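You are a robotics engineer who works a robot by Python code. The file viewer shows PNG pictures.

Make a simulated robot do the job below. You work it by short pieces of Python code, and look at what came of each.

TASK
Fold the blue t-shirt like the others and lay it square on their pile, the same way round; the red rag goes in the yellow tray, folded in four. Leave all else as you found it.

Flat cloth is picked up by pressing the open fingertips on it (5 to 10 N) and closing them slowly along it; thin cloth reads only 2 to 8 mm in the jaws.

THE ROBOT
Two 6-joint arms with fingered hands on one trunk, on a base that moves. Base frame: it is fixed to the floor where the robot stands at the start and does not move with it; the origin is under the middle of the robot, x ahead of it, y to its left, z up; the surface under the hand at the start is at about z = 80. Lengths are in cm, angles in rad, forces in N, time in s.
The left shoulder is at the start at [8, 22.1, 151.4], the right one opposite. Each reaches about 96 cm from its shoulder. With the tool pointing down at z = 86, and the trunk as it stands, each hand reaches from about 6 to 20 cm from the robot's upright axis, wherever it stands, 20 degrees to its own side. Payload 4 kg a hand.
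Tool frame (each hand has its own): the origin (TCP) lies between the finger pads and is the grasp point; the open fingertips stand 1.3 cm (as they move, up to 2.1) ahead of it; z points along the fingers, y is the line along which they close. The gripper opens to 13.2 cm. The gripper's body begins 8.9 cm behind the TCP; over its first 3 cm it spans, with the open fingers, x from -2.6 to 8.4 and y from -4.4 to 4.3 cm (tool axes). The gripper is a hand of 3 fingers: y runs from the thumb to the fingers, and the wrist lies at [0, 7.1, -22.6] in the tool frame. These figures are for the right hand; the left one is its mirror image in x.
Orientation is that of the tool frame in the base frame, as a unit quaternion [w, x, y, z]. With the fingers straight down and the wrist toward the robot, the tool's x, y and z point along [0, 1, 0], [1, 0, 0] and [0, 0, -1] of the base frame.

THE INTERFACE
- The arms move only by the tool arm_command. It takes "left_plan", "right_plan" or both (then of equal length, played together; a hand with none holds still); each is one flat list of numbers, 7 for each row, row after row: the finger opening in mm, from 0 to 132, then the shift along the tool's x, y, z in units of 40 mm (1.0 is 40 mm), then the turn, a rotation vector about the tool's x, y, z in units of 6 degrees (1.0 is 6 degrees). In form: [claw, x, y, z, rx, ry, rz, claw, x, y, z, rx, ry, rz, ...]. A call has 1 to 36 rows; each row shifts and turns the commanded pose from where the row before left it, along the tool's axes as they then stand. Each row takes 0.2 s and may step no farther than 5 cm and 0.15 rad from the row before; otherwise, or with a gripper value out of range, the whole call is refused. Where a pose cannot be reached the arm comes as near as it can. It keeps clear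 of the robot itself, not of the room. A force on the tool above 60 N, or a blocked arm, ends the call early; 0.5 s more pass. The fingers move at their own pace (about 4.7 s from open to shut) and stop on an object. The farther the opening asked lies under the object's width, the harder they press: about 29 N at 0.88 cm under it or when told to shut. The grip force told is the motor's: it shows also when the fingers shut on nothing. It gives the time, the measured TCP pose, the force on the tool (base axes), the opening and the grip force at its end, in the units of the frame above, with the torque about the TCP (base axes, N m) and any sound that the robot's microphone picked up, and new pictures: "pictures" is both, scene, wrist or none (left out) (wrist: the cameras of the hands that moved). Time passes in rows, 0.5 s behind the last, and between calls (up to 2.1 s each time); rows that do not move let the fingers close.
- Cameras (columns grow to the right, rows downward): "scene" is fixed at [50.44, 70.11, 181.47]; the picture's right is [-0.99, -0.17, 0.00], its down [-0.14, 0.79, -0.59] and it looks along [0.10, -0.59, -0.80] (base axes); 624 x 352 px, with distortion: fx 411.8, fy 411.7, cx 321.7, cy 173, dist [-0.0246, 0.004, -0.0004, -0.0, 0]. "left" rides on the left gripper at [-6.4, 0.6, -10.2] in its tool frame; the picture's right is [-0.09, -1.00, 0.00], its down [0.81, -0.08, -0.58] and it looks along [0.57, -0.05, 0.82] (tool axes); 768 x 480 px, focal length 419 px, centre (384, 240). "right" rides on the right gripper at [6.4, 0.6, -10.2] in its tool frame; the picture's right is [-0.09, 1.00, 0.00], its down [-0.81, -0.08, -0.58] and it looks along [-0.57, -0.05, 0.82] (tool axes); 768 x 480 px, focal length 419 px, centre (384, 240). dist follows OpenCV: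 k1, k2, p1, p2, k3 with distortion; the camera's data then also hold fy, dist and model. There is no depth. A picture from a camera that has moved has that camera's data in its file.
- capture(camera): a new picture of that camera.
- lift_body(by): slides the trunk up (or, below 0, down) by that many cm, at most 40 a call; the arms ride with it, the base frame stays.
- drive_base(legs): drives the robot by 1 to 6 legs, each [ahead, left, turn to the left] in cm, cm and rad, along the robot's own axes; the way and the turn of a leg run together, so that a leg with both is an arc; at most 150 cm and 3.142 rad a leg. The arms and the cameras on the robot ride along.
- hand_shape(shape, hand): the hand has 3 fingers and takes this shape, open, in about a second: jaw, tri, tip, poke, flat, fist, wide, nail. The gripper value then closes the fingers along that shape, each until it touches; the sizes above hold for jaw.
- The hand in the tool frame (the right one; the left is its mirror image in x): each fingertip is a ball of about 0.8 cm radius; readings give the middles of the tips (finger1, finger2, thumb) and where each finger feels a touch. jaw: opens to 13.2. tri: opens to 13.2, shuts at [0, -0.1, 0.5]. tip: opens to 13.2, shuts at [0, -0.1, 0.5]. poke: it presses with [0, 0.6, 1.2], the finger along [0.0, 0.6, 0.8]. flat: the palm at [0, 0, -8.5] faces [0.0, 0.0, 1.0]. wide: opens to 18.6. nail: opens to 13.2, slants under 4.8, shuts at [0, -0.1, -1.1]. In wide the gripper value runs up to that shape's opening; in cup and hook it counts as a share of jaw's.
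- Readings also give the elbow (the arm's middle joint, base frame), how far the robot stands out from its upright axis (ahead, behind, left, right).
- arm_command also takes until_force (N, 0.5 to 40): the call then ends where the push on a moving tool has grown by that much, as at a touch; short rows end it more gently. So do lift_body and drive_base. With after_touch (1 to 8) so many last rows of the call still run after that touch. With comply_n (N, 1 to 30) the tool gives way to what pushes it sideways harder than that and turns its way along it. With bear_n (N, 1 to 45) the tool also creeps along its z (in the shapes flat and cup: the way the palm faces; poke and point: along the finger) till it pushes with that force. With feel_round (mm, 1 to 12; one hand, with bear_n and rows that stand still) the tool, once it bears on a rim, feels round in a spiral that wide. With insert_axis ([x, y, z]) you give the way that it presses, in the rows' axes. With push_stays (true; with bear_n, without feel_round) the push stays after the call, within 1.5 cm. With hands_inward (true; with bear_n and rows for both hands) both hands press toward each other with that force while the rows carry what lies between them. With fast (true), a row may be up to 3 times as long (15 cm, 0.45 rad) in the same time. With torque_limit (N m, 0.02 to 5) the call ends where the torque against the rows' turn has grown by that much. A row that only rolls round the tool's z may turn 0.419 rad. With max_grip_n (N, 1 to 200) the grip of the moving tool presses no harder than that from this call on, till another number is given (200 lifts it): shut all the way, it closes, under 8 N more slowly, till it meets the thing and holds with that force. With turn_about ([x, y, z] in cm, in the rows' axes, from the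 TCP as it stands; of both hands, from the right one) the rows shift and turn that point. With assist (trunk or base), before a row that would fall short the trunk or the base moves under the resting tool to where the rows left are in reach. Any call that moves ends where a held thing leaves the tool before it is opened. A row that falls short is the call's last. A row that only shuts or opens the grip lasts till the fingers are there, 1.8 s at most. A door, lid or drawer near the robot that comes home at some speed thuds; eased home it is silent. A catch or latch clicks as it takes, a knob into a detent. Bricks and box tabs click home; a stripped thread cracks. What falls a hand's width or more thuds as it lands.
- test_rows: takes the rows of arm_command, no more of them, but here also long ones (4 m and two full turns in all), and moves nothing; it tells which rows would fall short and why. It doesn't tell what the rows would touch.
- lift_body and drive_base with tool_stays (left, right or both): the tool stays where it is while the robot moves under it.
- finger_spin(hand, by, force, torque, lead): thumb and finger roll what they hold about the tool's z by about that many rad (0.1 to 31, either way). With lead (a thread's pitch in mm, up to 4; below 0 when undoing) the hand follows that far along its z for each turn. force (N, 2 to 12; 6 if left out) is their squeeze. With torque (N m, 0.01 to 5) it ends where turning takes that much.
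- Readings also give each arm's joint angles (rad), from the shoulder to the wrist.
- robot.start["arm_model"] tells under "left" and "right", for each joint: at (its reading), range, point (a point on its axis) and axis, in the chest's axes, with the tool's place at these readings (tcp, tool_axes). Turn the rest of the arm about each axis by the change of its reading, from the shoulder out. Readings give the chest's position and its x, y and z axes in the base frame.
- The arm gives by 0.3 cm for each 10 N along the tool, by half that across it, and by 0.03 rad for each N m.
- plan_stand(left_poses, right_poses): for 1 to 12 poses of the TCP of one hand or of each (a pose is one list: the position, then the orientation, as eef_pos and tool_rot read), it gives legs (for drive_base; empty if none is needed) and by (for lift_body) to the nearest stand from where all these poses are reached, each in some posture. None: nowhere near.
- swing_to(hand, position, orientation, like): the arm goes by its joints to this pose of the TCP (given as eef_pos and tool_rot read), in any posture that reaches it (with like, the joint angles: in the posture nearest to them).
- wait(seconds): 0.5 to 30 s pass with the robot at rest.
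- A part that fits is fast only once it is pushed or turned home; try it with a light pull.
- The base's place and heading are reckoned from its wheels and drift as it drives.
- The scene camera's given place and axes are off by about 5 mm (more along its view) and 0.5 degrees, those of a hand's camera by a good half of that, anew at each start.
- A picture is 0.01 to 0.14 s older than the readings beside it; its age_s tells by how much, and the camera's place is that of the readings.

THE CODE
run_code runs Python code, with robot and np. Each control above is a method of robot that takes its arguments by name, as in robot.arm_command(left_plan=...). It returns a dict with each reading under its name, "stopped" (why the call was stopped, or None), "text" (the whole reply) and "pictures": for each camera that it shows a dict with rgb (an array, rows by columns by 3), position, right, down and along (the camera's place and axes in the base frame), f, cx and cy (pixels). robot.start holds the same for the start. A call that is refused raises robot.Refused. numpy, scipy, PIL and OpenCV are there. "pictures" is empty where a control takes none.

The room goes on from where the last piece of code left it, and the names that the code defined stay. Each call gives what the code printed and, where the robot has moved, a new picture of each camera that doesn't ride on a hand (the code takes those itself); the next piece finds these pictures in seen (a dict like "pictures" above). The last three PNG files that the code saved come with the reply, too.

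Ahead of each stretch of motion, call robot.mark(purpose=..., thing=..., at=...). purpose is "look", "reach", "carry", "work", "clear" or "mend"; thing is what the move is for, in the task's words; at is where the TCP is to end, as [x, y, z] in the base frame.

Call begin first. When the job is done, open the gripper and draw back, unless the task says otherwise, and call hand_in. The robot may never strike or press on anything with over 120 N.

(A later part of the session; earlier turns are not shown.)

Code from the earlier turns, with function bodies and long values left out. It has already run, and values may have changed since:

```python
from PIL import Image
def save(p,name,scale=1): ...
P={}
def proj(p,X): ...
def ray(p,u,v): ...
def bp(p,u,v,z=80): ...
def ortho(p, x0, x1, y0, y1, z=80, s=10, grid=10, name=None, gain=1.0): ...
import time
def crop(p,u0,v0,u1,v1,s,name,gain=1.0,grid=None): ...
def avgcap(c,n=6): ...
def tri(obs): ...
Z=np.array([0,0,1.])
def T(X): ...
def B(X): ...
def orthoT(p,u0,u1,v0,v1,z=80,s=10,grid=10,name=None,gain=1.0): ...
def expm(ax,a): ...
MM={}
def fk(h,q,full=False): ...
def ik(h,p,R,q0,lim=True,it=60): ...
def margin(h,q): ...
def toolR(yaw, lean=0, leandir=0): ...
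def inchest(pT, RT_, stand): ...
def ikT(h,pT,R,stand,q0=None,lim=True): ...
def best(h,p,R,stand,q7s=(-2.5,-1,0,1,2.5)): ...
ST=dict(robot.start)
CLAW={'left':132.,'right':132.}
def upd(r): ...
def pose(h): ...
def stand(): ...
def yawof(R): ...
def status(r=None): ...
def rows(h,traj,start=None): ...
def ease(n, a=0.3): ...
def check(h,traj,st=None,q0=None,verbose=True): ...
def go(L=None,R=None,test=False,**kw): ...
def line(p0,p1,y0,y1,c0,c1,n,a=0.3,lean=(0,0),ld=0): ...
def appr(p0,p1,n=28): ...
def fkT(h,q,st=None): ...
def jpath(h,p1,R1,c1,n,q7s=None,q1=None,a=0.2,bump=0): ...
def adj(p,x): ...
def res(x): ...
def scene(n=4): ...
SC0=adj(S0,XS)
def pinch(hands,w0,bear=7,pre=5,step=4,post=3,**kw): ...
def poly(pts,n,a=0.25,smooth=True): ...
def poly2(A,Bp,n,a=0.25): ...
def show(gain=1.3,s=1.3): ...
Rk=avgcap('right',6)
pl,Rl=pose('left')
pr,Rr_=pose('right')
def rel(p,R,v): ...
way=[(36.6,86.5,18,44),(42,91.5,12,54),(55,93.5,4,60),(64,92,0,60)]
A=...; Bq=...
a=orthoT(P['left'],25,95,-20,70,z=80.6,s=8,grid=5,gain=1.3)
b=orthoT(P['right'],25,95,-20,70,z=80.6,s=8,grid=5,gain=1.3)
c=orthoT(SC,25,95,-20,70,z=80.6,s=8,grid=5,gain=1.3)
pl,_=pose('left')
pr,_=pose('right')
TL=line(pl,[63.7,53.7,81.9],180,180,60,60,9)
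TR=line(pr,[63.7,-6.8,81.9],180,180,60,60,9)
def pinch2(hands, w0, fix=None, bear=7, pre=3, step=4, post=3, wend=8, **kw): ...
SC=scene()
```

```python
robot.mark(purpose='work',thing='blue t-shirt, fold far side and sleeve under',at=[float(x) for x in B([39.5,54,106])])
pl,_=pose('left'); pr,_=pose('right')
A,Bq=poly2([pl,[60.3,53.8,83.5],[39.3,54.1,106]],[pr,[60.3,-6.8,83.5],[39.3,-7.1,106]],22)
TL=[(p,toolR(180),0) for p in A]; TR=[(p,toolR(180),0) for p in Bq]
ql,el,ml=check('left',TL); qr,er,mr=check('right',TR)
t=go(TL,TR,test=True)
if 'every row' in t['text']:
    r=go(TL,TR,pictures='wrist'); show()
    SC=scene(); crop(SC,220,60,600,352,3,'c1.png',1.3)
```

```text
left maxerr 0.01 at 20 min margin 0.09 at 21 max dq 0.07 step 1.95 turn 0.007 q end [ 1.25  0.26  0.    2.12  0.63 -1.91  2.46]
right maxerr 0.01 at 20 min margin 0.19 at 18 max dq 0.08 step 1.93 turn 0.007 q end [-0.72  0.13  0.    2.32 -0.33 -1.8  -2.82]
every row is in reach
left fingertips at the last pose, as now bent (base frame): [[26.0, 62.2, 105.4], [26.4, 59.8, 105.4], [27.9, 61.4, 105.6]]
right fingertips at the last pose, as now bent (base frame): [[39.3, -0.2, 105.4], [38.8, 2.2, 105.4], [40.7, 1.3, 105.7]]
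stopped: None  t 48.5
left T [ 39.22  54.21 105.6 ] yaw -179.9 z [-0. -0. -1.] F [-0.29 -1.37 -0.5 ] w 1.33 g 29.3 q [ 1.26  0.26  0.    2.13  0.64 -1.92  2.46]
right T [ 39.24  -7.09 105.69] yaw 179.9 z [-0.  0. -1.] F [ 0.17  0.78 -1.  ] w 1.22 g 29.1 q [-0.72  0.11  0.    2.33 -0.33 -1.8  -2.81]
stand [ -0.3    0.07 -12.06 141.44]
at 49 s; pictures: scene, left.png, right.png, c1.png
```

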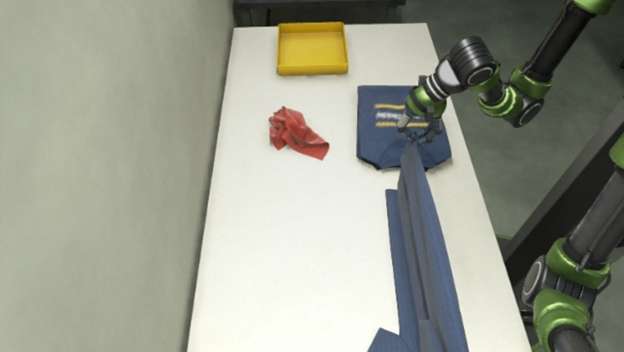

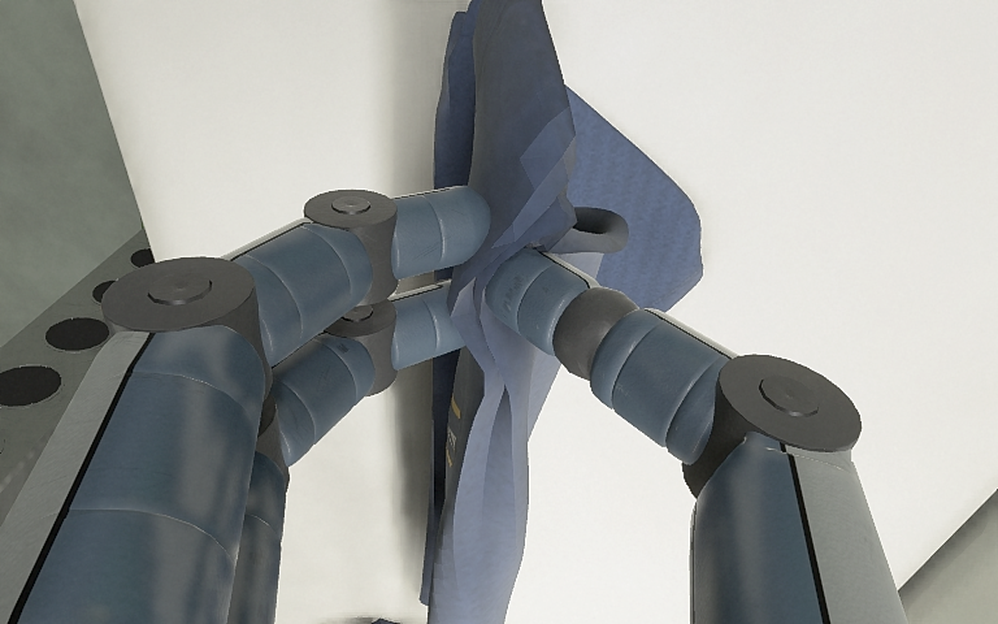

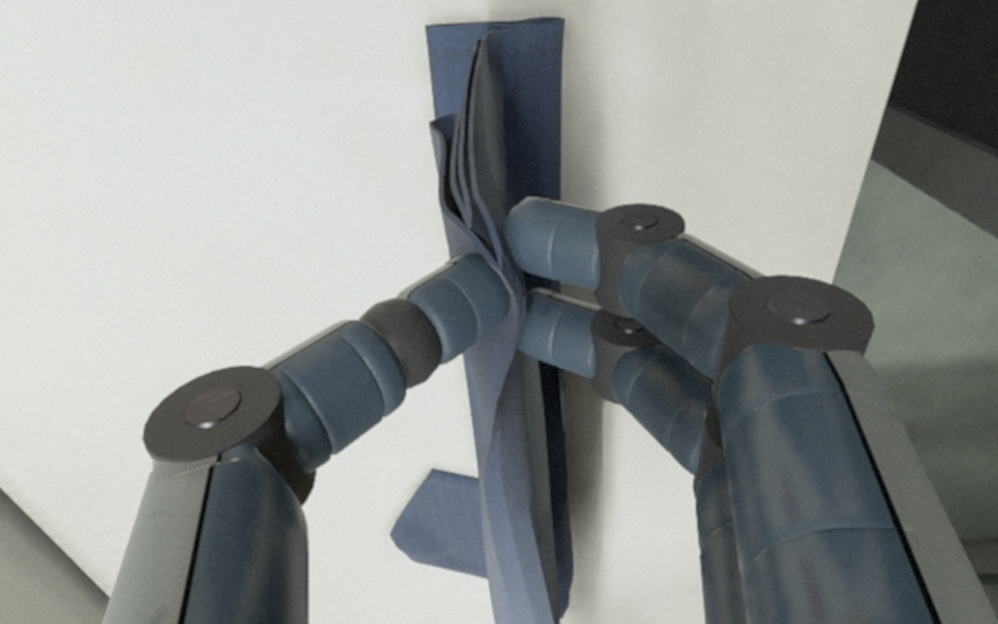

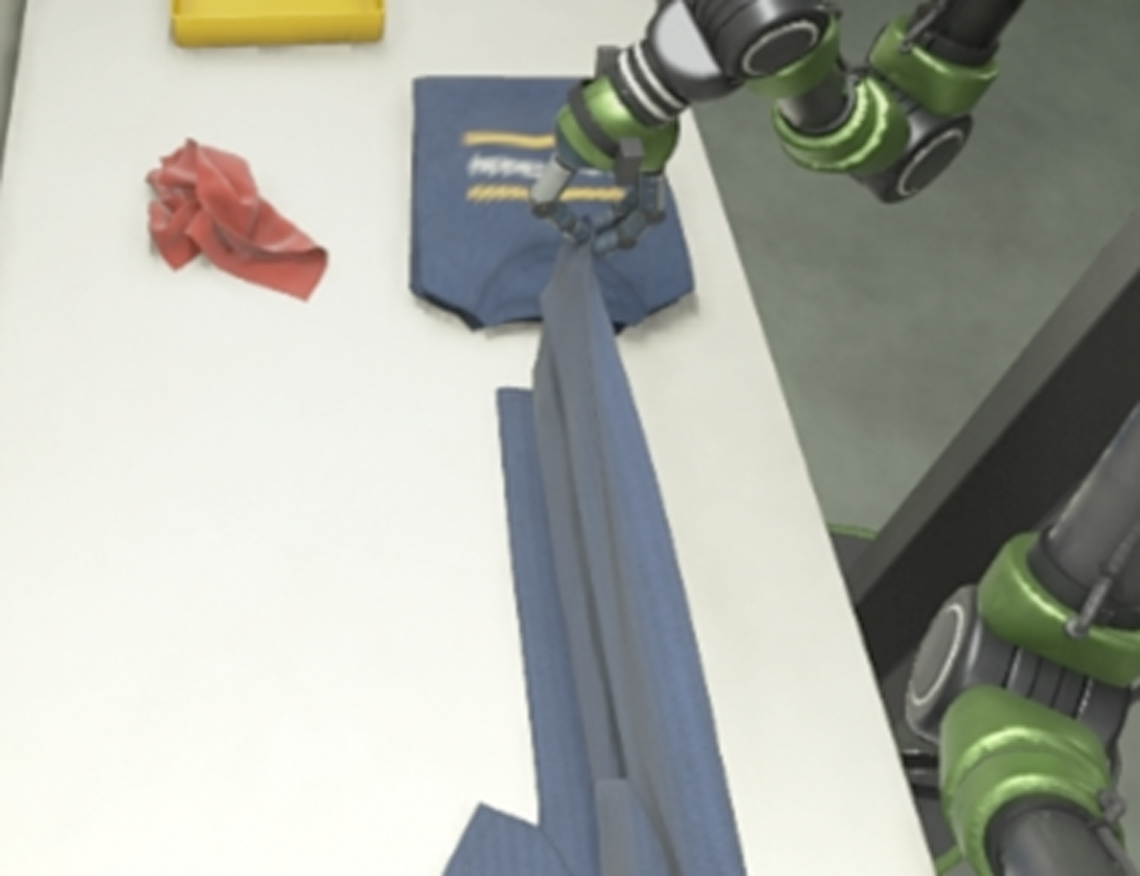

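```python
pl,_=pose('left'); pr,_=pose('right')
way=[(42.8,103.8,0),(50.6,94.6,5),(58.2,86.0,15),(62.7,82.7,20)]
A,Bq=poly2([[*pl,0]]+[[u,54.1,z,l] for u,z,l in way],[[*pr,0]]+[[u,-7.1,z,l] for u,z,l in way],26,0.2)
TL=[(p[:3],toolR(180,p[3],0),0) for p in A]; TR=[(p[:3],toolR(180,p[3],0),0) for p in Bq]
check('left',TL); check('right',TR)
t=go(TL,TR,test=True)
if 'every row' in t['text']:
    robot.mark(purpose='work',thing='blue t-shirt, fold far side and sleeve under',at=[float(x) for x in B([62.7,54.1,82.7])])
    r=go(TL,TR,pictures='wrist'); show()
    SC=scene(); orthoT(SC,25,95,-20,45,z=81,s=11,name='o1.png',grid=5,gain=1.3)
```

```text
left maxerr 0.01 at 0 min margin 0.11 at 0 max dq 0.13 step 1.54 turn 0.025 q end [ 0.8   0.8   0.    0.53  0.22 -1.05  2.47]
right maxerr 0.01 at 25 min margin 0.16 at 22 max dq 0.17 step 1.53 turn 0.025 q end [-0.47  0.93  0.    0.28 -0.11 -0.87 -2.82]
every row is in reach
left fingertips at the last pose, as now bent (base frame): [[49.1, 66.9, 82.8], [49.5, 64.5, 82.9], [50.8, 66.0, 82.5]]
right fingertips at the last pose, as now bent (base frame): [[62.2, 4.7, 82.6], [61.6, 7.1, 82.6], [63.4, 6.2, 82.4]]
stopped: None  t 55.7
left T [62.79 54.06 82.67] yaw 179.7 z [-0.34  0.   -0.94] F [-0.45 -1.64  0.1 ] w 1.33 g 29.0 q [ 0.8   0.75  0.    0.63  0.22 -1.1   2.48]
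right T [62.64 -7.07 82.5 ] yaw -179.8 z [-0.34 -0.01 -0.94] F [-0.16 -0.27 -0.2 ] w 1.18 g 28.9 q [-0.47  0.83  0.    0.47 -0.11 -0.97 -2.84]
stand [ -0.03   0.1  -12.06 141.44]
at 56 s; pictures: scene, left.png, right.png, o1.png
```

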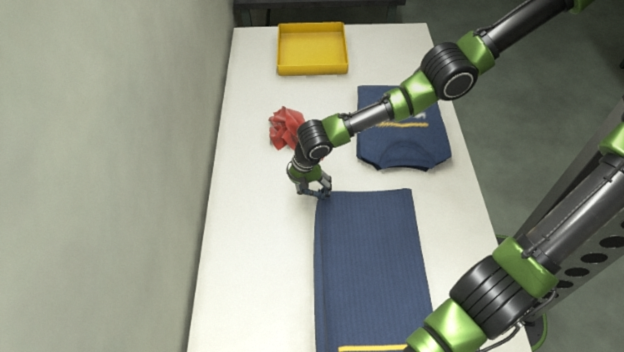

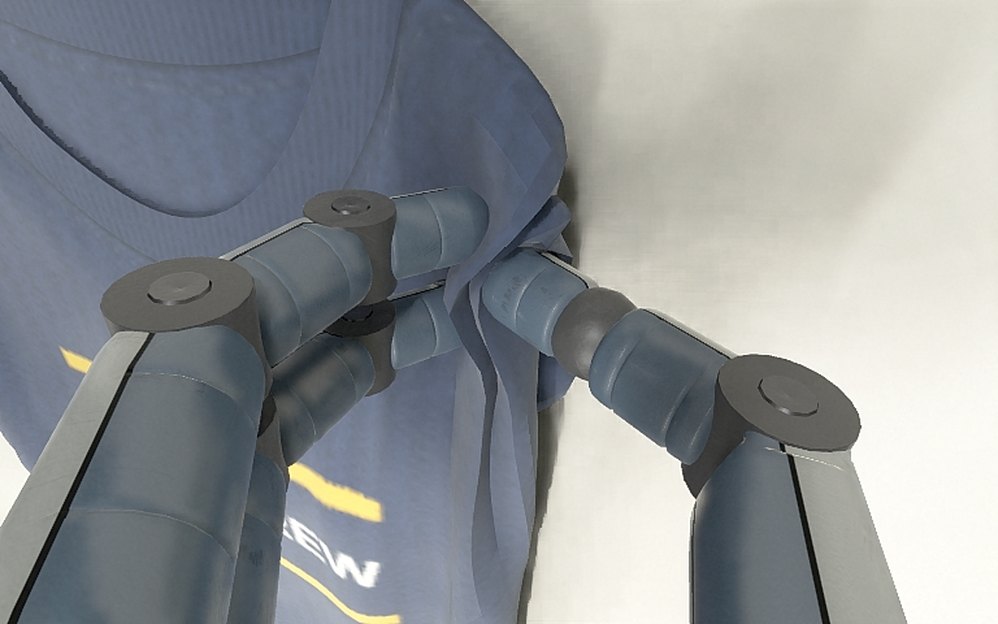

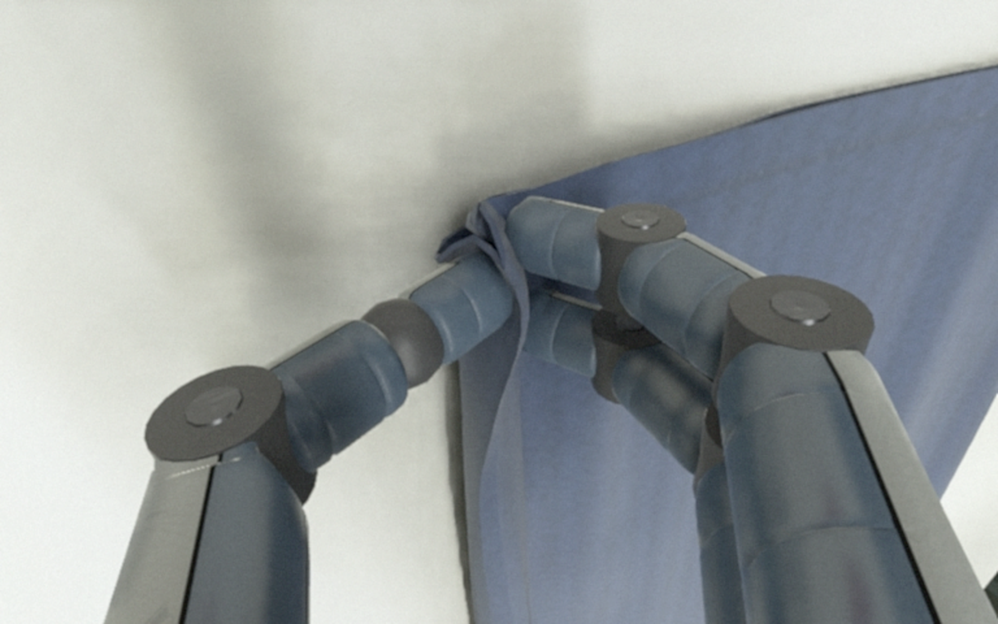

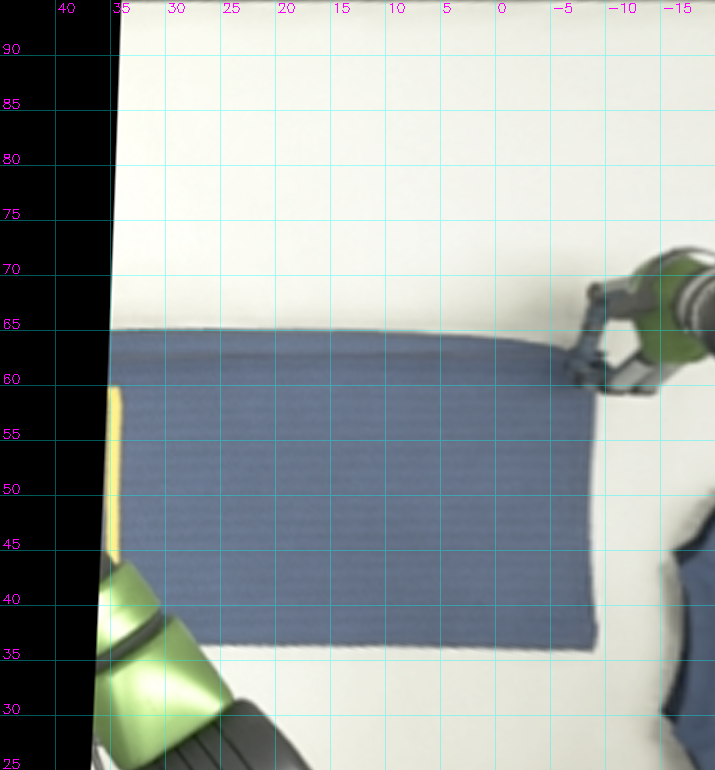

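```python
def skel(h,q,st):
    p,R,pts,axs=fk(h,q,True); Rc=expm(Z,np.radians(st[2])); c=np.array([st[0],st[1],st[3]])+Rc@np.array([0.5,0.2,0])
    W=lambda x:c+Rc@x
    sg=1 if h=='right' else -1
    return dict(sh=W(pts[1]),el=W(pts[2]),wr=W(pts[4]),palm=W(p+R@np.array([0,0,-11])),tcp=W(p),cam=W(p+R@np.array([6.4*sg,0.6,-10.2])))
def segd(a,b,c,d,n=9):
    t=np.linspace(0,1,n)[:,None]; A=a+(b-a)*t; C=c+(d-c)*t
    return np.linalg.norm(A[:,None]-C[None],axis=2).min()
def armsegs(s): return [(s['sh'],s['el'],6),(s['el'],s['wr'],5.5),(s['wr'],s['palm'],5),(s['palm'],s['tcp'],4),(s['palm'],s['cam'],2.5)]
def clear(ql,qr,st):
    a=skel('left',ql,st); b=skel('right',qr,st)
    d=min(segd(x[0],x[1],y[0],y[1])-x[2]-y[2] for x in armsegs(a) for y in armsegs(b))
    t0=np.array([st[0],st[1],st[3]+15]); t1=np.array([st[0],st[1],st[3]-45])
    dt=min(segd(x[0],x[1],t0,t1)-x[2]-12 for s in(a,b) for x in armsegs(s)[1:])
    return d,dt
def bestlean(h,p,yaw,st,leans,ld=90):
    out=None
    for l in leans:
        R=toolR(yaw,l,ld)
        pc,Rc=inchest(p,R,st)
        wr=pc+Rc@np.array([0,7.1,-22.6]); sh=MM[h]['pt'][1]; az=np.arctan2(wr[1]-sh[1],wr[0]-sh[0])
        rel=(np.arctan2(Rc[1,1],Rc[0,1])-az+np.pi)%(2*np.pi)-np.pi
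        sg=1 if h=='left' else -1
        q,e=ik(h,pc,Rc,np.array([sg*az,0.4,0,1.4,sg*0.6*np.sin(rel),-1.4,sg*rel*0.85]),it=30)
        m=margin(h,q) if e<0.05 else -e
        if out is None or m>out[0]+0.05: out=(m,l,q)
    return out
import itertools
res_=[]
t0=time.time()
for hd,v0,cz in itertools.product([-40,-25,-12,0,15],[0,12,24,36,48],[146,152,158]):
    st=(0,v0,hd,cz)
    for nearh,yl,yr in [('right',90,90),('right',90,-90),('left',90,-90),('left',-90,-90)]:
        ul,ur=(62,39.5) if nearh=='right' else (39.5,62)
        a=bestlean('left',[ul,24.3,81.5],yl,st,[0]); 
        if a[0]<0.05: continue
        b=bestlean('right',[ur,24.3,81.5],yr,st,[0])
        if b[0]<0.05: continue
        c1=clear(a[2],b[2],st)
        a2=bestlean('left',[ul,24.3,119],yl,st,[0,20*np.sign(yl),40*np.sign(yl)]); b2=bestlean('right',[ur,24.3,119],yr,st,[0,20*np.sign(yr),40*np.sign(yr)])
        c2=clear(a2[2],b2[2],st)
        res_.append((min(a[0],b[0],a2[0],b2[0]),st,nearh,yl,yr,a[0],b[0],a2[:2],b2[:2],c1,c2))
res_.sort(key=lambda x:-x[0]); print(time.time()-t0,len(res_))
for x in res_[:30]: print('%.2f'%x[0],x[1:5],np.array([x[5],x[6],*x[7],*x[8]]),np.array([*x[9],*x[10]]))
print([ (round(x[0],2),x[1:5]) for x in res_ if x[1][1]==0 and x[1][2]==-12])
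orthoT(SC0,-90,40,-130,50,z=0,s=5,name='o1.png',grid=10,gain=1.6);
```

```text
4.506121635437012 53
0.35 ((0, 24, -12, 152), 'right', 90, -90) [  0.65   0.87   0.35  40.     0.42 -40.  ] [ 8.63  5.09 10.56  7.12]
0.34 ((0, 24, 15, 152), 'left', 90, -90) [  0.87   0.73   0.41  40.     0.34 -40.  ] [ 8.63  4.92 10.43  7.23]
0.33 ((0, 24, -12, 146), 'right', 90, -90) [  0.71   0.73   0.33  40.     0.36 -40.  ] [ 8.47  5.11 10.3   8.44]
0.32 ((0, 24, 15, 146), 'left', 90, -90) [  0.72   0.7    0.37  40.     0.32 -40.  ] [ 8.33  4.91 10.25  8.53]
0.30 ((0, 24, -25, 158), 'right', 90, -90) [  0.5    0.65   0.3   40.     0.45 -40.  ] [8.63 4.75 9.48 6.16]
0.28 ((0, 24, -25, 152), 'right', 90, -90) [  0.78   0.88   0.28  40.     0.42 -40.  ] [8.64 3.72 8.66 6.73]
0.26 ((0, 24, -25, 146), 'right', 90, -90) [  0.62   0.73   0.26  40.     0.38 -40.  ] [7.16 3.58 8.83 7.87]
0.21 ((0, 24, 0, 146), 'right', 90, -90) [  0.67   0.73   0.37  40.     0.21 -40.  ] [ 8.63  5.97 11.28  8.22]
0.21 ((0, 24, 0, 146), 'left', 90, -90) [  0.73   0.66   0.21  40.     0.38 -40.  ] [ 8.63  6.02 11.51  8.31]
0.20 ((0, 36, 0, 146), 'left', 90, -90) [  0.87   0.64   0.27  20.     0.2  -40.  ] [5.97 4.64 6.26 7.87]
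0.19 ((0, 36, -40, 158), 'right', 90, -90) [  0.64   0.29   0.44  40.     0.19 -40.  ] [ 8.63  8.06 12.53  8.64]
0.19 ((0, 12, 0, 146), 'right', 90, -90) [  0.63   0.86   0.19  40.     0.28 -20.  ] [5.79 4.52 5.99 7.75]
0.18 ((0, 36, -40, 152), 'right', 90, -90) [  0.88   0.71   0.41  40.     0.18 -40.  ] [ 8.63  5.28 12.36  9.54]
0.18 ((0, 36, -25, 152), 'right', 90, -90) [  0.73   0.68   0.5   40.     0.18 -40.  ] [ 8.64  6.07 12.53  9.9 ]
0.18 ((0, 36, -25, 146), 'right', 90, -90) [  0.82   0.54   0.46  40.     0.18 -40.  ] [ 8.63  5.8  12.54 11.65]
0.17 ((0, 36, -40, 146), 'right', 90, -90) [  0.72   0.55   0.38  40.     0.17 -40.  ] [ 8.63  4.6  12.39 10.67]
0.17 ((0, 24, -40, 152), 'right', 90, -90) [  0.68   0.74   0.17  40.     0.4  -40.  ] [6.92 1.86 5.53 5.52]
0.17 ((0, 24, -40, 146), 'right', 90, -90) [  0.53   0.73   0.17  40.     0.37 -40.  ] [5.2  1.57 5.75 6.3 ]
0.15 ((0, 36, -12, 146), 'right', 90, -90) [  0.72   0.53   0.52  40.     0.15 -40.  ] [ 8.63  6.18 12.53 11.57]
0.15 ((0, 12, 15, 146), 'left', 90, -90) [  0.52   0.8    0.15  40.     0.51 -40.  ] [ 8.63  6.25 12.53 11.87]
0.14 ((0, 12, -12, 152), 'right', 90, -90) [  0.71   0.97   0.14  40.     0.54 -40.  ] [6.55 3.17 4.63 5.41]
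0.14 ((0, 12, -12, 146), 'right', 90, -90) [  0.54   0.91   0.14  40.     0.45 -40.  ] [4.28 2.96 4.56 6.12]
0.13 ((0, 36, 15, 152), 'left', 90, -90) [  0.93   0.69   0.57  40.     0.13 -40.  ] [6.19 2.93 4.34 5.28]
0.13 ((0, 36, 15, 146), 'left', 90, -90) [  0.9    0.52   0.48  40.     0.13 -40.  ] [4.11 2.66 4.45 6.  ]
0.07 ((0, 12, -25, 146), 'right', 90, -90) [  0.45   0.83   0.07  40.     0.59 -40.  ] [2.48 1.14 2.17 4.82]
0.06 ((0, 12, -25, 152), 'right', 90, -90) [  0.6    0.7    0.06  40.     0.64 -40.  ] [4.43 1.44 2.02 4.08]
0.04 ((0, 48, -40, 146), 'right', 90, 90) [ 0.92  0.44  0.58 40.    0.04 40.  ] [2.48 4.05 3.39 1.19]
0.03 ((0, 48, -40, 152), 'right', 90, 90) [ 0.71  0.6   0.64 40.    0.03 40.  ] [4.37 4.68 1.17 0.8 ]
0.02 ((0, 48, 0, 146), 'left', 90, -90) [  0.75   0.51   0.49  40.     0.02 -40.  ] [2.29 3.5  0.75 5.55]
0.01 ((0, 0, 0, 146), 'right', 90, -90) [  0.51   0.74   0.01  40.     0.49 -40.  ] [2.22 3.49 0.53 5.46]
[(np.float64(-1.3), ((0, 0, -12, 146), 'right', 90, -90))]
at 56 s; pictures: o1.png
```

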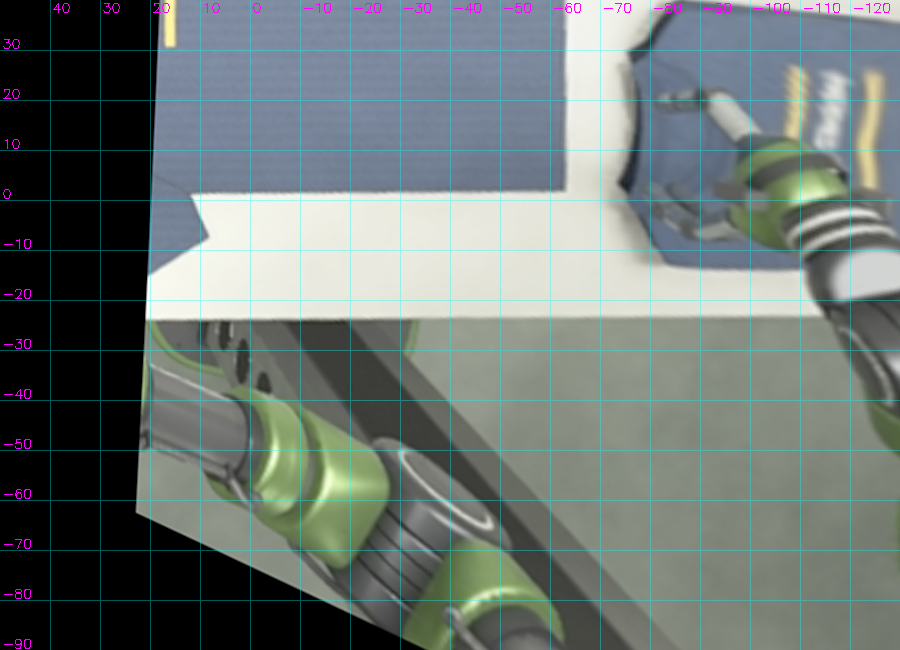

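```python
for v0 in [18,24,28]:
  for cz in [141.4,146]:
    st=(0,v0,-12,cz)
    a=bestlean('left',[62,24.3,81.5],90,st,[0]); b=bestlean('right',[39.5,24.3,81.5],-90,st,[0])
    print(v0,cz,round(a[0],2),round(b[0],2),np.array(clear(a[2],b[2],st)),a[2],b[2])
for cz in [146,152,158]:
    st=(0,24,-12,cz)
    print(cz,[(l,round(bestlean('left',[62,24.3,119],90,st,[l])[0],2),round(bestlean('right',[39.5,24.3,119],-90,st,[-l])[0],2)) for l in [10,20,25,30,35]])
res_=[]
for hd,u0,v0,cz in itertools.product([-30,-20,-12,0],[-16,-10,-4],[-50,-44,-38,-32,-26],[142,147,152,157]):
    st=(u0,v0,hd,cz); ms=[]; cl=[]; ls=[]
    for k,lns in [(1,[0,10]),(0,[20,30,40]),(0.5,[10,20,30])]:
        vv=-16-34*k; z=118-33.5*k; uc=36.2-2*k
        a=bestlean('left',[uc+11.3,vv-.6,z],87,st,lns); b=bestlean('right',[uc-11.3,vv+.6,z],-93,st,[-l for l in lns])
        ms+=[a[0],b[0]]; ls+=[a[1],b[1]]; cl+=list(clear(a[2],b[2],st))
        if min(ms)<0: break
    if min(ms)>0: res_.append((min(ms),st,ms,ls,cl))
res_.sort(key=lambda x:-x[0])
for x in res_[:25]: print('%.2f'%x[0],x[1],np.array(x[2]),x[3],np.array(x[4]))
```

```text
18 141.4 0.51 0.71 [5.05 4.1 ] [ 0.08  0.33  0.    1.26  0.69 -1.5   1.68] [-0.77  0.12  0.    1.54  0.6  -1.3   2.07]
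18 146 0.62 0.82 [6.62 4.08] [ 0.08  0.35  0.    1.09  0.71 -1.39  1.59] [-0.77  0.13  0.    1.4   0.63 -1.19  1.99]
24 141.4 0.59 0.62 [7.15 5.12] [-0.04  0.36  0.    1.21  0.68 -1.41  1.76] [-0.64  0.04  0.    1.64  0.64 -1.39  1.98]
24 146 0.71 0.73 [8.47 5.11] [-0.04  0.39  0.    1.03  0.71 -1.3   1.67] [-0.64  0.05  0.    1.49  0.66 -1.28  1.89]
28 141.4 0.65 0.56 [8.41 5.62] [-0.11  0.4   0.    1.16  0.68 -1.35  1.81] [-0.54 -0.    0.    1.68  0.66 -1.45  1.9 ]
28 146 0.77 0.66 [8.63 5.61] [-0.11  0.43  0.    0.97  0.7  -1.23  1.71] [-0.54  0.01  0.    1.54  0.67 -1.34  1.82]
146 [(10, np.float64(0.04), np.float64(0.0)), (20, np.float64(0.14), np.float64(0.14)), (25, np.float64(0.19), np.float64(0.2)), (30, np.float64(0.24), np.float64(0.26)), (35, np.float64(0.28), np.float64(0.32))]
152 [(10, np.float64(0.12), np.float64(0.11)), (20, np.float64(0.21), np.float64(0.23)), (25, np.float64(0.25), np.float64(0.28)), (30, np.float64(0.28), np.float64(0.33)), (35, np.float64(0.32), np.float64(0.38))]
158 [(10, np.float64(0.22), np.float64(0.23)), (20, np.float64(0.28), np.float64(0.32)), (25, np.float64(0.31), np.float64(0.36)), (30, np.float64(0.33), np.float64(0.4)), (35, np.float64(0.36), np.float64(0.43))]
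0.16 (-16, -26, -12, 142) [0.65 0.2  0.16 0.39 0.46 0.24] [10, 0, 40, -30, 30, -20] [ 8.83  6.6   5.17  7.93 10.91  7.03]
0.14 (-10, -26, -12, 152) [0.28 0.4  0.14 0.38 0.56 0.39] [10, 0, 40, -20, 30, -10] [ 8.83  4.92  4.28  4.06 10.18  6.01]
0.14 (-10, -26, -12, 142) [0.88 0.17 0.14 0.23 0.46 0.25] [0, 0, 40, -20, 30, -20] [ 8.76  4.77  4.7   5.62 10.91  6.01]
0.14 (-10, -26, -12, 147) [0.78 0.29 0.14 0.33 0.46 0.29] [10, 0, 40, -20, 20, -10] [8.84 4.77 4.4  4.46 9.57 6.09]
0.13 (-10, -26, 0, 142) [0.66 0.13 0.19 0.15 0.5  0.24] [10, 0, 40, -20, 30, -30] [ 8.83  1.79  6.3   7.   11.72  4.18]
0.13 (-4, -26, -12, 142) [0.92 0.16 0.13 0.14 0.47 0.21] [10, 0, 40, -20, 30, -30] [ 8.84  3.77  3.23  3.33 11.72  5.81]
0.12 (-16, -26, -20, 142) [0.9  0.22 0.12 0.52 0.42 0.3 ] [10, 0, 40, -40, 30, -30] [ 8.84  7.32  4.07  6.8  11.72  7.2 ]
0.12 (-16, -26, -20, 147) [0.64 0.33 0.12 0.59 0.43 0.35] [10, 0, 40, -40, 20, -30] [ 8.84  7.33  3.57  5.74 10.92  6.81]
0.12 (-4, -26, -12, 157) [0.26 0.49 0.12 0.31 0.6  0.48] [10, 0, 40, -20, 10, -10] [8.83 3.88 3.98 3.06 9.12 5.99]
0.12 (-4, -26, -12, 147) [1.03 0.27 0.12 0.18 0.52 0.33] [10, 0, 40, -20, 30, -30] [ 8.83  3.76  3.45  3.11 11.72  5.83]
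0.12 (-16, -32, 0, 142) [0.42 0.28 0.12 0.31 0.41 0.35] [10, 0, 40, -30, 30, -20] [ 8.83  4.69  3.44  8.12 10.91  6.28]
0.12 (-4, -26, -12, 152) [0.81 0.38 0.12 0.23 0.55 0.35] [10, 0, 40, -20, 20, -10] [8.83 3.77 3.38 3.05 9.58 6.21]
0.11 (-4, -26, 0, 152) [0.22 0.33 0.18 0.11 0.61 0.3 ] [10, 0, 40, -20, 30, -20] [ 8.83 -0.29  5.34  4.48 10.91  5.35]
0.11 (-10, -26, -20, 142) [0.88 0.19 0.11 0.35 0.42 0.25] [10, 0, 40, -30, 30, -20] [ 8.84  5.81  2.84  4.73 10.91  5.98]
0.10 (-10, -32, 0, 142) [0.85 0.29 0.1  0.18 0.39 0.25] [0, 0, 40, -20, 30, -30] [ 8.76  3.7   3.25  5.88 11.72  5.71]
0.10 (-10, -26, -20, 147) [0.99 0.3  0.1  0.4  0.43 0.35] [10, 0, 40, -30, 20, -30] [ 8.83  5.8   2.9   3.91 10.92  6.03]
0.10 (-10, -32, 0, 147) [0.66 0.4  0.1  0.27 0.44 0.37] [10, 0, 40, -20, 30, -30] [ 8.83  3.7   2.7   4.64 11.72  5.68]
0.10 (-10, -26, -20, 152) [0.71 0.41 0.1  0.49 0.53 0.38] [10, 0, 40, -40, 30, -10] [ 8.83  5.93  2.7   4.41 10.18  5.67]
0.09 (-4, -26, -20, 142) [0.89 0.17 0.09 0.21 0.43 0.29] [10, 0, 40, -20, 30, -30] [ 8.84  5.25  1.35  2.36 11.72  6.09]
0.08 (-4, -32, 0, 142) [0.85 0.32 0.08 0.1  0.38 0.12] [10, 0, 40, -20, 30, -30] [ 8.84  3.59  2.06  3.27 11.68  6.  ]
0.07 (-16, -32, -12, 142) [0.83 0.3  0.07 0.46 0.31 0.43] [0, 0, 40, -40, 20, -30] [ 8.76  6.2   2.24  6.37 10.23  6.44]
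0.07 (-16, -26, -30, 142) [0.79 0.24 0.07 0.55 0.36 0.26] [0, 0, 40, -40, 30, -20] [ 8.76  7.61  1.97  5.3  10.91  6.47]
0.07 (-4, -26, -20, 147) [1.   0.28 0.07 0.26 0.44 0.3 ] [10, 0, 40, -20, 20, -10] [8.84 5.25 1.56 2.04 9.58 5.7 ]
0.07 (-4, -32, 0, 147) [0.93 0.43 0.07 0.17 0.39 0.25] [0, 0, 40, -20, 20, -30] [ 8.76  3.47  2.03  3.08 10.92  6.07]
0.07 (-16, -32, -12, 147) [0.63 0.41 0.07 0.57 0.4  0.44] [10, 0, 40, -40, 30, -20] [ 8.84  6.19  1.84  5.38 10.91  6.05]
at 56 s; pictures: none, as the robot has not moved
```

```python
res_=[]
for u0,v0,cz in itertools.product([-16,-13,-10,-7,-4],[-28,-25,-22,-19,-16],[146,149,152,155]):
    st=(u0,v0,-12,cz); ms=[]; cl=[]
    for k,(ll,lr) in [(1,(5,-10)),(0,(30,-25)),(0.5,(18,-18))]:
        vv=-16-34.5*k; z=118-33.5*k; uc=36.2-2*k
        a=bestlean('left',[uc+11.3,vv-.6,z],87,st,[ll]); b=bestlean('right',[uc-11.3,vv+.6,z],-93,st,[lr])
        ms+=[a[0],b[0]]; cl+=list(clear(a[2],b[2],st))
        if min(ms)<0: break
    if min(ms)>0: res_.append((min(ms),st,ms,cl,a[2],b[2]))
res_.sort(key=lambda x:-x[0])
for x in res_[:16]: print('%.2f'%x[0],x[1],np.array(x[2]),np.array(x[3]))
```

```text
0.14 (-4, -22, -12, 152) [0.47 0.14 0.14 0.17 0.62 0.3 ] [8.96 2.85 5.06 4.63 9.93 5.71]
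0.11 (-7, -22, -12, 149) [0.51 0.11 0.13 0.2  0.56 0.25] [8.96 4.   5.18 4.89 9.93 5.71]
0.10 (-4, -25, -12, 155) [0.39 0.27 0.1  0.26 0.62 0.45] [8.95 3.07 3.49 3.8  9.93 6.04]
0.10 (-7, -25, -12, 152) [0.47 0.24 0.1  0.28 0.56 0.38] [8.96 3.96 3.46 4.38 9.93 6.  ]
0.09 (-13, -25, -12, 146) [0.46 0.17 0.09 0.37 0.46 0.27] [8.96 6.12 3.86 5.95 9.93 6.14]
0.09 (-10, -25, -12, 149) [0.48 0.2  0.09 0.32 0.51 0.32] [8.96 4.96 3.63 4.66 9.93 5.98]
0.08 (-4, -25, -12, 152) [0.7  0.21 0.08 0.21 0.56 0.38] [8.96 2.72 3.15 3.83 9.93 6.1 ]
0.08 (-10, -22, -12, 146) [0.5  0.08 0.13 0.25 0.51 0.2 ] [8.96 5.29 5.4  5.64 9.93 5.75]
0.08 (-10, -25, -12, 146) [0.72 0.14 0.08 0.29 0.46 0.27] [8.96 4.79 3.83 4.98 9.93 5.95]
0.08 (-7, -25, -12, 149) [0.72 0.18 0.08 0.24 0.51 0.33] [8.96 3.7  3.45 4.26 9.93 6.01]
0.08 (-4, -22, -12, 149) [0.72 0.08 0.12 0.12 0.57 0.25] [8.96 2.52 5.13 4.63 9.93 5.71]
0.07 (-7, -25, -12, 146) [0.88 0.12 0.07 0.21 0.46 0.28] [8.96 3.55 3.48 4.25 9.94 6.03]
0.07 (-4, -25, -12, 149) [0.88 0.15 0.07 0.17 0.51 0.3 ] [8.96 2.49 3.25 3.79 9.93 6.17]
0.07 (-16, -28, -12, 146) [0.32 0.25 0.07 0.42 0.42 0.33] [8.95 6.94 2.56 6.56 9.93 6.44]
0.06 (-13, -28, -12, 149) [0.4  0.29 0.06 0.45 0.46 0.39] [8.96 5.86 2.33 4.81 9.93 6.03]
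0.06 (-10, -28, -12, 152) [0.41 0.33 0.06 0.41 0.5  0.45] [8.96 5.   2.18 3.97 9.93 6.04]
at 56 s; pictures: none, as the robot has not moved
```

```python
pl,Rl=pose('left'); pr,Rr_=pose('right')
TL=rel(pl,Rl,0); TR=rel(pr,Rr_,0)
A,Bq=poly2([[*TL[-1][0],20,38,180],[63.3,54,86.5,18,44,180],[62.5,54,91,10,56,180],[60,53.5,97,0,70,180]],
           [[*TR[-1][0],20,38,180],[63.2,-7,86.5,17,44,180],[57,-5.5,91.5,9,56,200],[39.5,0.3,93,0,70,270]],22,0.25)
TL+=[(p[:3],toolR(p[5],p[3],0),p[4]) for p in A]; TR+=[(p[:3],toolR(p[5],p[3],0),p[4]) for p in Bq]
check('left',TL); check('right',TR)
t=go(TL,TR,test=True)
```

```text
left maxerr 0.01 at 20 min margin 0.49 at 10 max dq 0.08 step 1.10 turn 0.032 q end [ 0.9   0.45  0.    1.53  0.43 -1.42  2.51]
right maxerr 23.50 at 27 min margin 0.00 at 12 max dq 0.16 step 1.95 turn 0.119 q end [-0.67  0.22  0.    1.83  0.62 -1.67 -3.  ]
right hand would fall short: row 14, 15, 16, 17, 18, 19, 20, 21, 22, 23, 24, 25, 26, 27 (row 14: joint 6 at its end (1 is at the shoulder); short by 1.8 cm and 0.105 rad; another posture of the arm reaches the last pose; with assist the robot looks for a place from which the rows are in reach)
left fingertips at the last pose, as now bent (base frame): [[46.5, 65.8, 96.8], [46.9, 63.4, 96.8], [48.2, 64.9, 97.2]]
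right fingertips at the last pose, as now bent (base frame): [[40.0, 7.9, 92.8], [37.6, 7.5, 92.8], [38.5, 9.2, 93.1]]
at 56 s; pictures: scene
```

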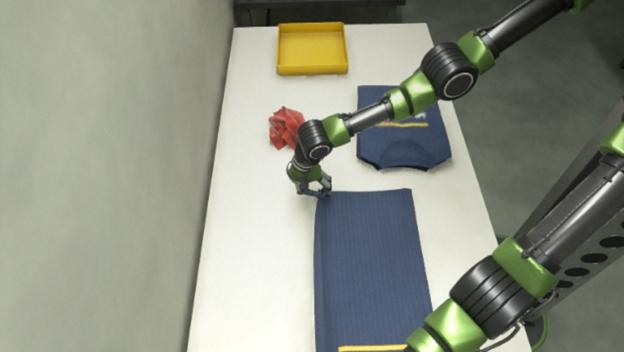

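```python
pl,Rl=pose('left'); pr,Rr_=pose('right')
TL=rel(pl,Rl,0); TR=rel(pr,Rr_,0)
A,Bq=poly2([[*TL[-1][0],20,38,180],[63.3,54,86.5,18,44,180],[62,54,91,10,56,180],[58,53.5,96,0,70,180]],
           [[*TR[-1][0],20,38,180],[63.2,-7,86.5,17,44,180],[60.5,-6.5,91,9,56,175],[53,-5,96,0,70,155]],14,0.25)
TL+=[(p[:3],toolR(p[5],p[3],0),p[4]) for p in A]; TR+=[(p[:3],toolR(p[5],p[3],0),p[4]) for p in Bq]
check('left',TL); check('right',TR)
t=go(TL,TR,test=True)
if 'every row' in t['text']:
    robot.mark(purpose='clear',thing='blue t-shirt',at=[float(x) for x in B([58,53.5,96])])
    r=go(TL,TR,pictures='wrist'); show()
    SC=scene()
    a=orthoT(P['left'],25,80,-20,70,z=81.3,s=8,grid=5,gain=1.3); b=orthoT(P['right'],25,80,-20,70,z=81,s=8,grid=5,gain=1.3); c=orthoT(SC,25,80,-20,70,z=81,s=8,grid=5,gain=1.3)
    Image.fromarray(np.vstack([np.hstack([a,b]),np.hstack([c,c*0])])).save('o1.png')
```

```text
left maxerr 0.01 at 5 min margin 0.49 at 9 max dq 0.12 step 1.42 turn 0.046 q end [ 0.93  0.4   0.    1.58  0.44 -1.43  2.49]
right maxerr 0.01 at 0 min margin 0.16 at 8 max dq 0.16 step 1.64 turn 0.069 q end [-0.67  0.33  0.    1.69 -0.52 -1.54 -2.36]
every row is in reach
left fingertips at the last pose, as now bent (base frame): [[44.5, 65.3, 95.8], [44.9, 63.0, 95.8], [46.2, 64.5, 96.2]]
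right fingertips at the last pose, as now bent (base frame): [[51.8, 5.1, 95.8], [52.4, 7.4, 95.8], [53.6, 5.9, 96.1]]
stopped: None  t 61.2
left T [57.94 53.49 96.02] yaw -180.0 z [-0.01 -0.   -1.  ] F [-0.15  0.24 -0.3 ] w 6.96 g 0.0 q [ 0.93  0.4   0.    1.59  0.44 -1.44  2.49]
right T [53.01 -5.05 96.1 ] yaw 155.0 z [-0.  0. -1.] F [ 0.66 -0.24 -0.2 ] w 6.99 g 0.0 q [-0.66  0.33  0.    1.7  -0.52 -1.54 -2.37]
stand [ -0.18   0.09 -12.06 141.44]
at 61 s; pictures: scene, left.png, right.png, o1.png
```

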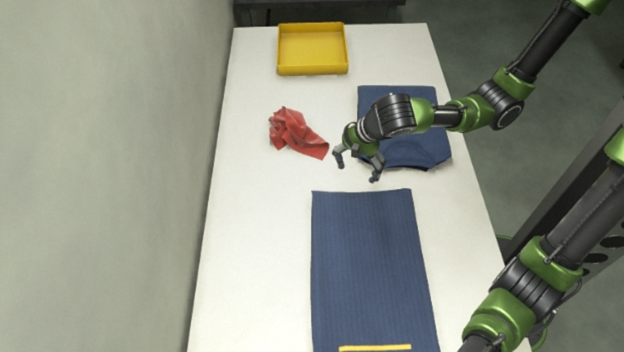

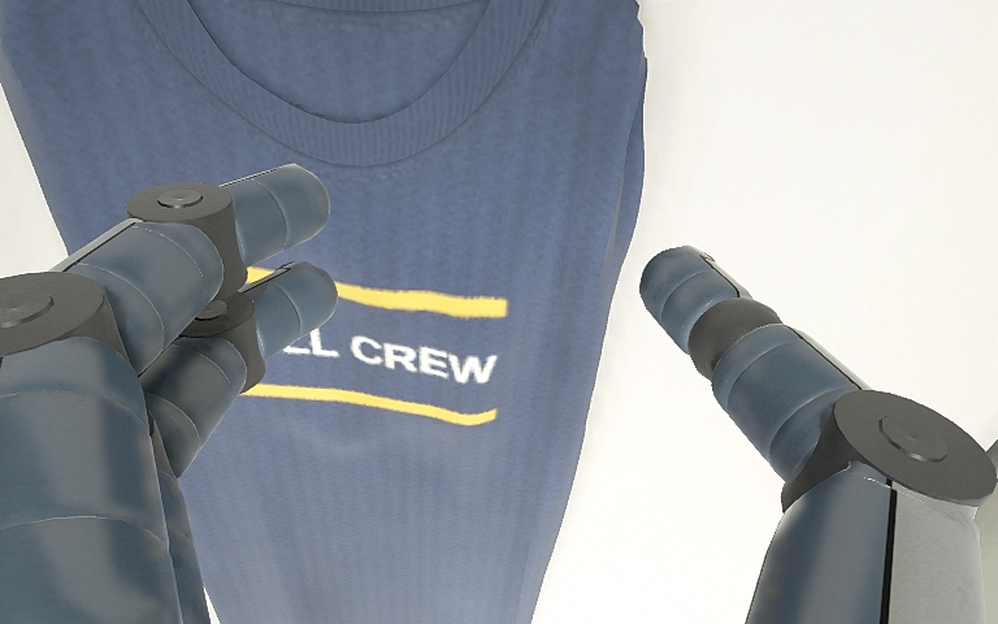

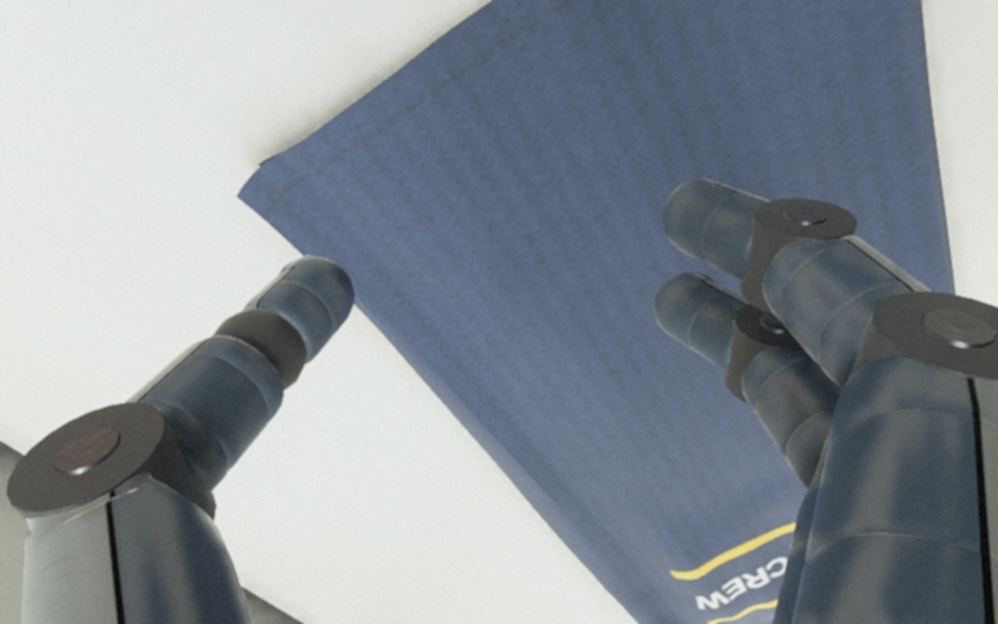

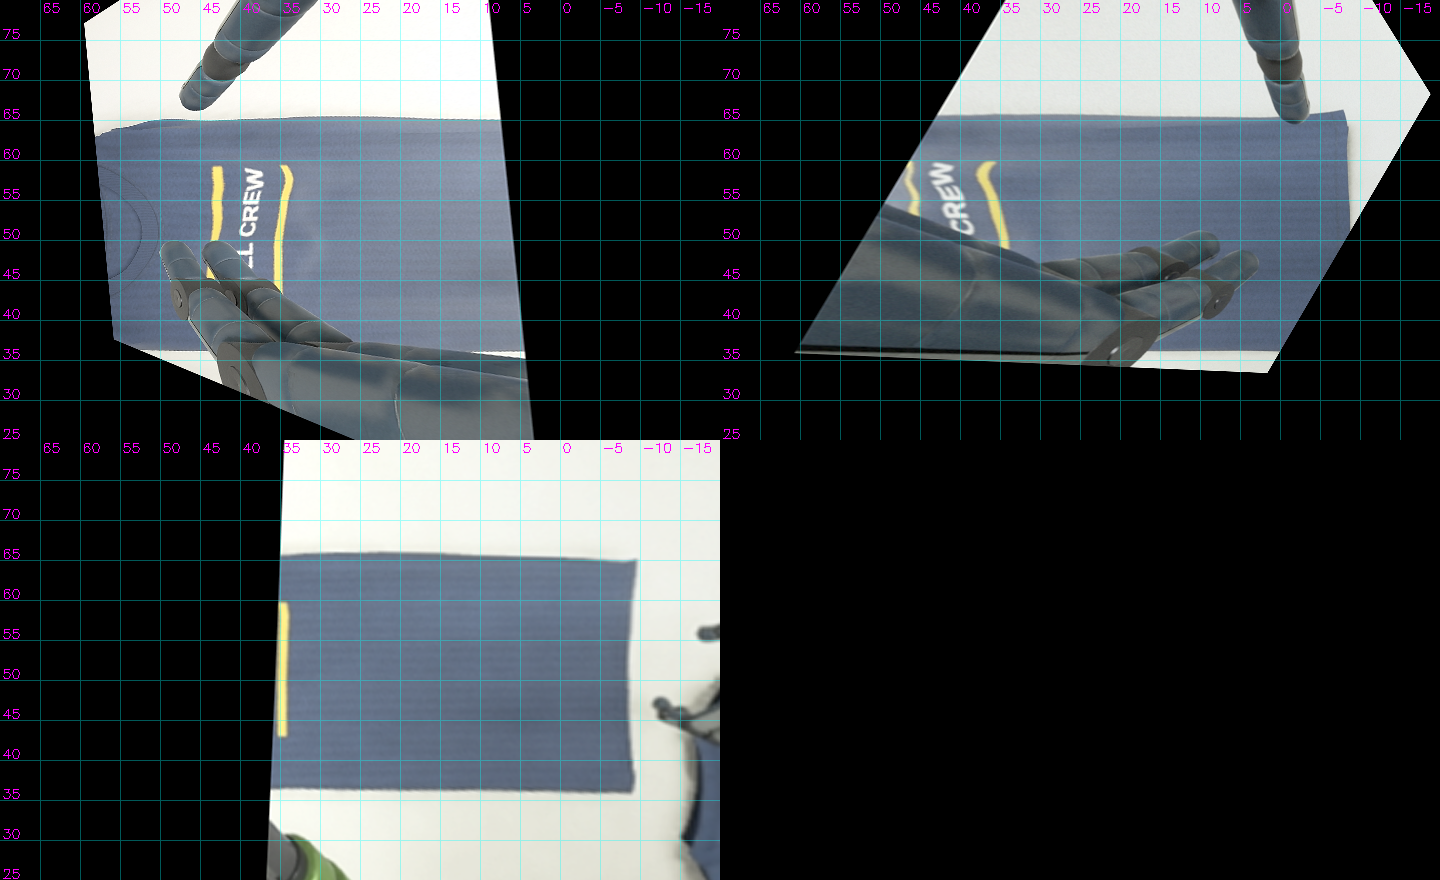

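```python
robot.mark(purpose='reach',thing='blue t-shirt, both side folds at mid-length',at=[float(x) for x in B([62,24.4,82])])
def drive_to(u,v,hd=None,**kw):
    x,y,th=ST['robot x, y, heading']; d=B([u,v,0])[:2]-np.array([x,y])
    dth=0 if hd is None else np.radians(hd+12)-th
    c,s=np.cos(th),np.sin(th); loc=np.array([c*d[0]+s*d[1],-s*d[0]+c*d[1]])
    if abs(dth)>1e-3:
        Mx=np.array([[np.sin(dth),-(1-np.cos(dth))],[1-np.cos(dth),np.sin(dth)]])/dth; loc=np.linalg.solve(Mx,loc)
    r=upd(robot.drive_base(legs=[[float(loc[0]),float(loc[1]),float(dth)]],**kw)); status(r); return r
r=drive_to(0,24,tool_stays='left'); print(r['text'])
TL=jpath('left',[62,24.4,88],toolR(90),70,36,q7s=[1.7]); TR=jpath('right',[40,24.4,88],toolR(-90),70,36,q7s=[2.0],bump=3)
for a,b in list(zip(TL,TR))[::3]: print(a[0],a[1][:,2],b[0],b[1][:,2])
check('left',TL); check('right',TR)
def pathclear(TL,TR,st=None):
    st=st or stand(); ql=np.array(ST['left_joint angles']); qr=np.array(ST['right_joint angles']); o=[]
    for a,b in zip(TL,TR):
        ql,_=ikT('left',a[0],a[1],st,ql); qr,_=ikT('right',b[0],b[1],st,qr); o.append(clear(ql,qr,st))
    return np.array(o).min(0)
print(pathclear(TL,TR))
t=go(TL,TR,test=True)
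```

```text
stopped: None  t 66.7
left T [57.84 53.38 96.04] yaw 179.9 z [-0.01  0.   -1.  ] F [-0.43  0.4  -0.4 ] w 6.96 g 0.1 q [ 0.45  0.12  0.    1.99  0.16 -1.43  2.93]
right T [52.91 18.78 96.1 ] yaw 154.9 z [-0.  0. -1.] F [-0.14 -0.17  0.1 ] w 6.99 g 0.1 q [-0.66  0.33  0.    1.7  -0.52 -1.54 -2.37]
stand [ -0.3   23.89 -11.94 141.44]
t: 66.7
left_eef_pos: [45.48, 64.24, 96.04]
left_tool_rot: [0.002, 0.777, -0.63, -0.002]
left_wrist_force: [-0.5, 0.3, -0.4]
left_ft_torque: [-0.06, -0.07, -0.01]
left_grip_width: 6.96
left_gripper_force: 0.1
left_shape: jaw
left_fingertips: [[-1.2, 4.35, 0.48], [1.16, 4.33, 0.52], [0.04, -4.28, 0.56]]
left_joint angles: [0.454, 0.115, 0.0, 1.991, 0.157, -1.426, 2.929]
left_elbow: [10.2, 49.0, 104.6]
right_eef_pos: [47.85, 29.37, 96.1]
right_tool_rot: [0.0, -0.622, 0.783, 0.002]
right_wrist_force: [-0.1, -0.2, 0.1]
right_ft_torque: [0.02, -0.03, -0.01]
right_grip_width: 6.99
right_gripper_force: 0.1
right_shape: jaw
right_fingertips: [[1.23, 4.29, 0.57], [-1.21, 4.34, 0.51], [0.0, -4.37, 0.38]]
right_joint angles: [-0.663, 0.326, 0.0, 1.7, -0.52, -1.545, -2.367]
right_elbow: [15.2, 10.9, 107.2]
trunk travel left (down, up): [-66.7, 17.3]
robot x, y, heading: [-5.09, 23.68, 0.001]
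stands out: [60.0, 29.0, 50.0, 32.0]
chest position: [-4.76, 23.51, 141.44]
chest axes: [[1.0, -0.0011, -0.0023], [0.0011, 1.0, -0.001], [0.0023, 0.001, 1.0]]
[57.88 53.3  96.  ] [-0.01  0.   -1.  ] [52.91 18.97 96.08] [ 0.    0.02 -1.  ]
[58.37 52.13 95.46] [-0.02  0.01 -1.  ] [52.98 21.62 96.05] [ 0.04  0.18 -0.98]
[59.19 49.97 94.53] [-0.05  0.02 -1.  ] [53.55 25.74 96.9 ] [ 0.15  0.43 -0.89]
[60.02 47.53 93.57] [-0.06  0.04 -1.  ] [54.69 28.84 98.61] [ 0.3   0.61 -0.73]
[60.76 44.97 92.67] [-0.07  0.06 -1.  ] [ 56.07  30.18 100.28] [ 0.49  0.66 -0.58]
[61.4  42.3  91.83] [-0.07  0.07 -1.  ] [ 57.24  29.84 101.12] [ 0.66  0.59 -0.47]
[61.91 39.5  91.03] [-0.07  0.07 -1.  ] [ 57.65  28.3  100.6 ] [ 0.78  0.44 -0.45]
[62.29 36.58 90.28] [-0.06  0.07 -1.  ] [56.79 26.22 98.63] [ 0.81  0.25 -0.53]
[62.49 33.52 89.59] [-0.04  0.07 -1.  ] [54.33 24.36 95.57] [ 0.73  0.08 -0.67]
[62.51 30.35 88.96] [-0.03  0.05 -1.  ] [50.25 23.33 92.17] [ 0.54 -0.03 -0.84]
[62.33 27.17 88.41] [-0.01  0.03 -1.  ] [44.99 23.43 89.38] [ 0.27 -0.05 -0.96]
[62.07 24.89 88.07] [-0.    0.01 -1.  ] [40.88 24.18 88.16] [ 0.05 -0.01 -1.  ]
left maxerr 0.01 at 32 min margin 0.08 at 0 max dq 0.03 step 1.10 turn 0.053 q end [-0.03  0.37  0.    1.39  0.68 -1.56  1.88]
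right maxerr 0.00 at 0 min margin 0.39 at 17 max dq 0.15 step 2.03 turn 0.153 q end [-0.63  0.08  0.    1.78  0.63 -1.54  2.08]
[2.48 5.12]
every row is in reach
left fingertips at the last pose, as now bent (base frame): [[55.8, 41.2, 87.5], [53.5, 40.7, 87.5], [56.5, 32.6, 87.5]]
right fingertips at the last pose, as now bent (base frame): [[36.1, 28.3, 87.4], [33.8, 27.8, 87.5], [33.1, 36.5, 87.6]]
at 67 s; pictures: scene
```

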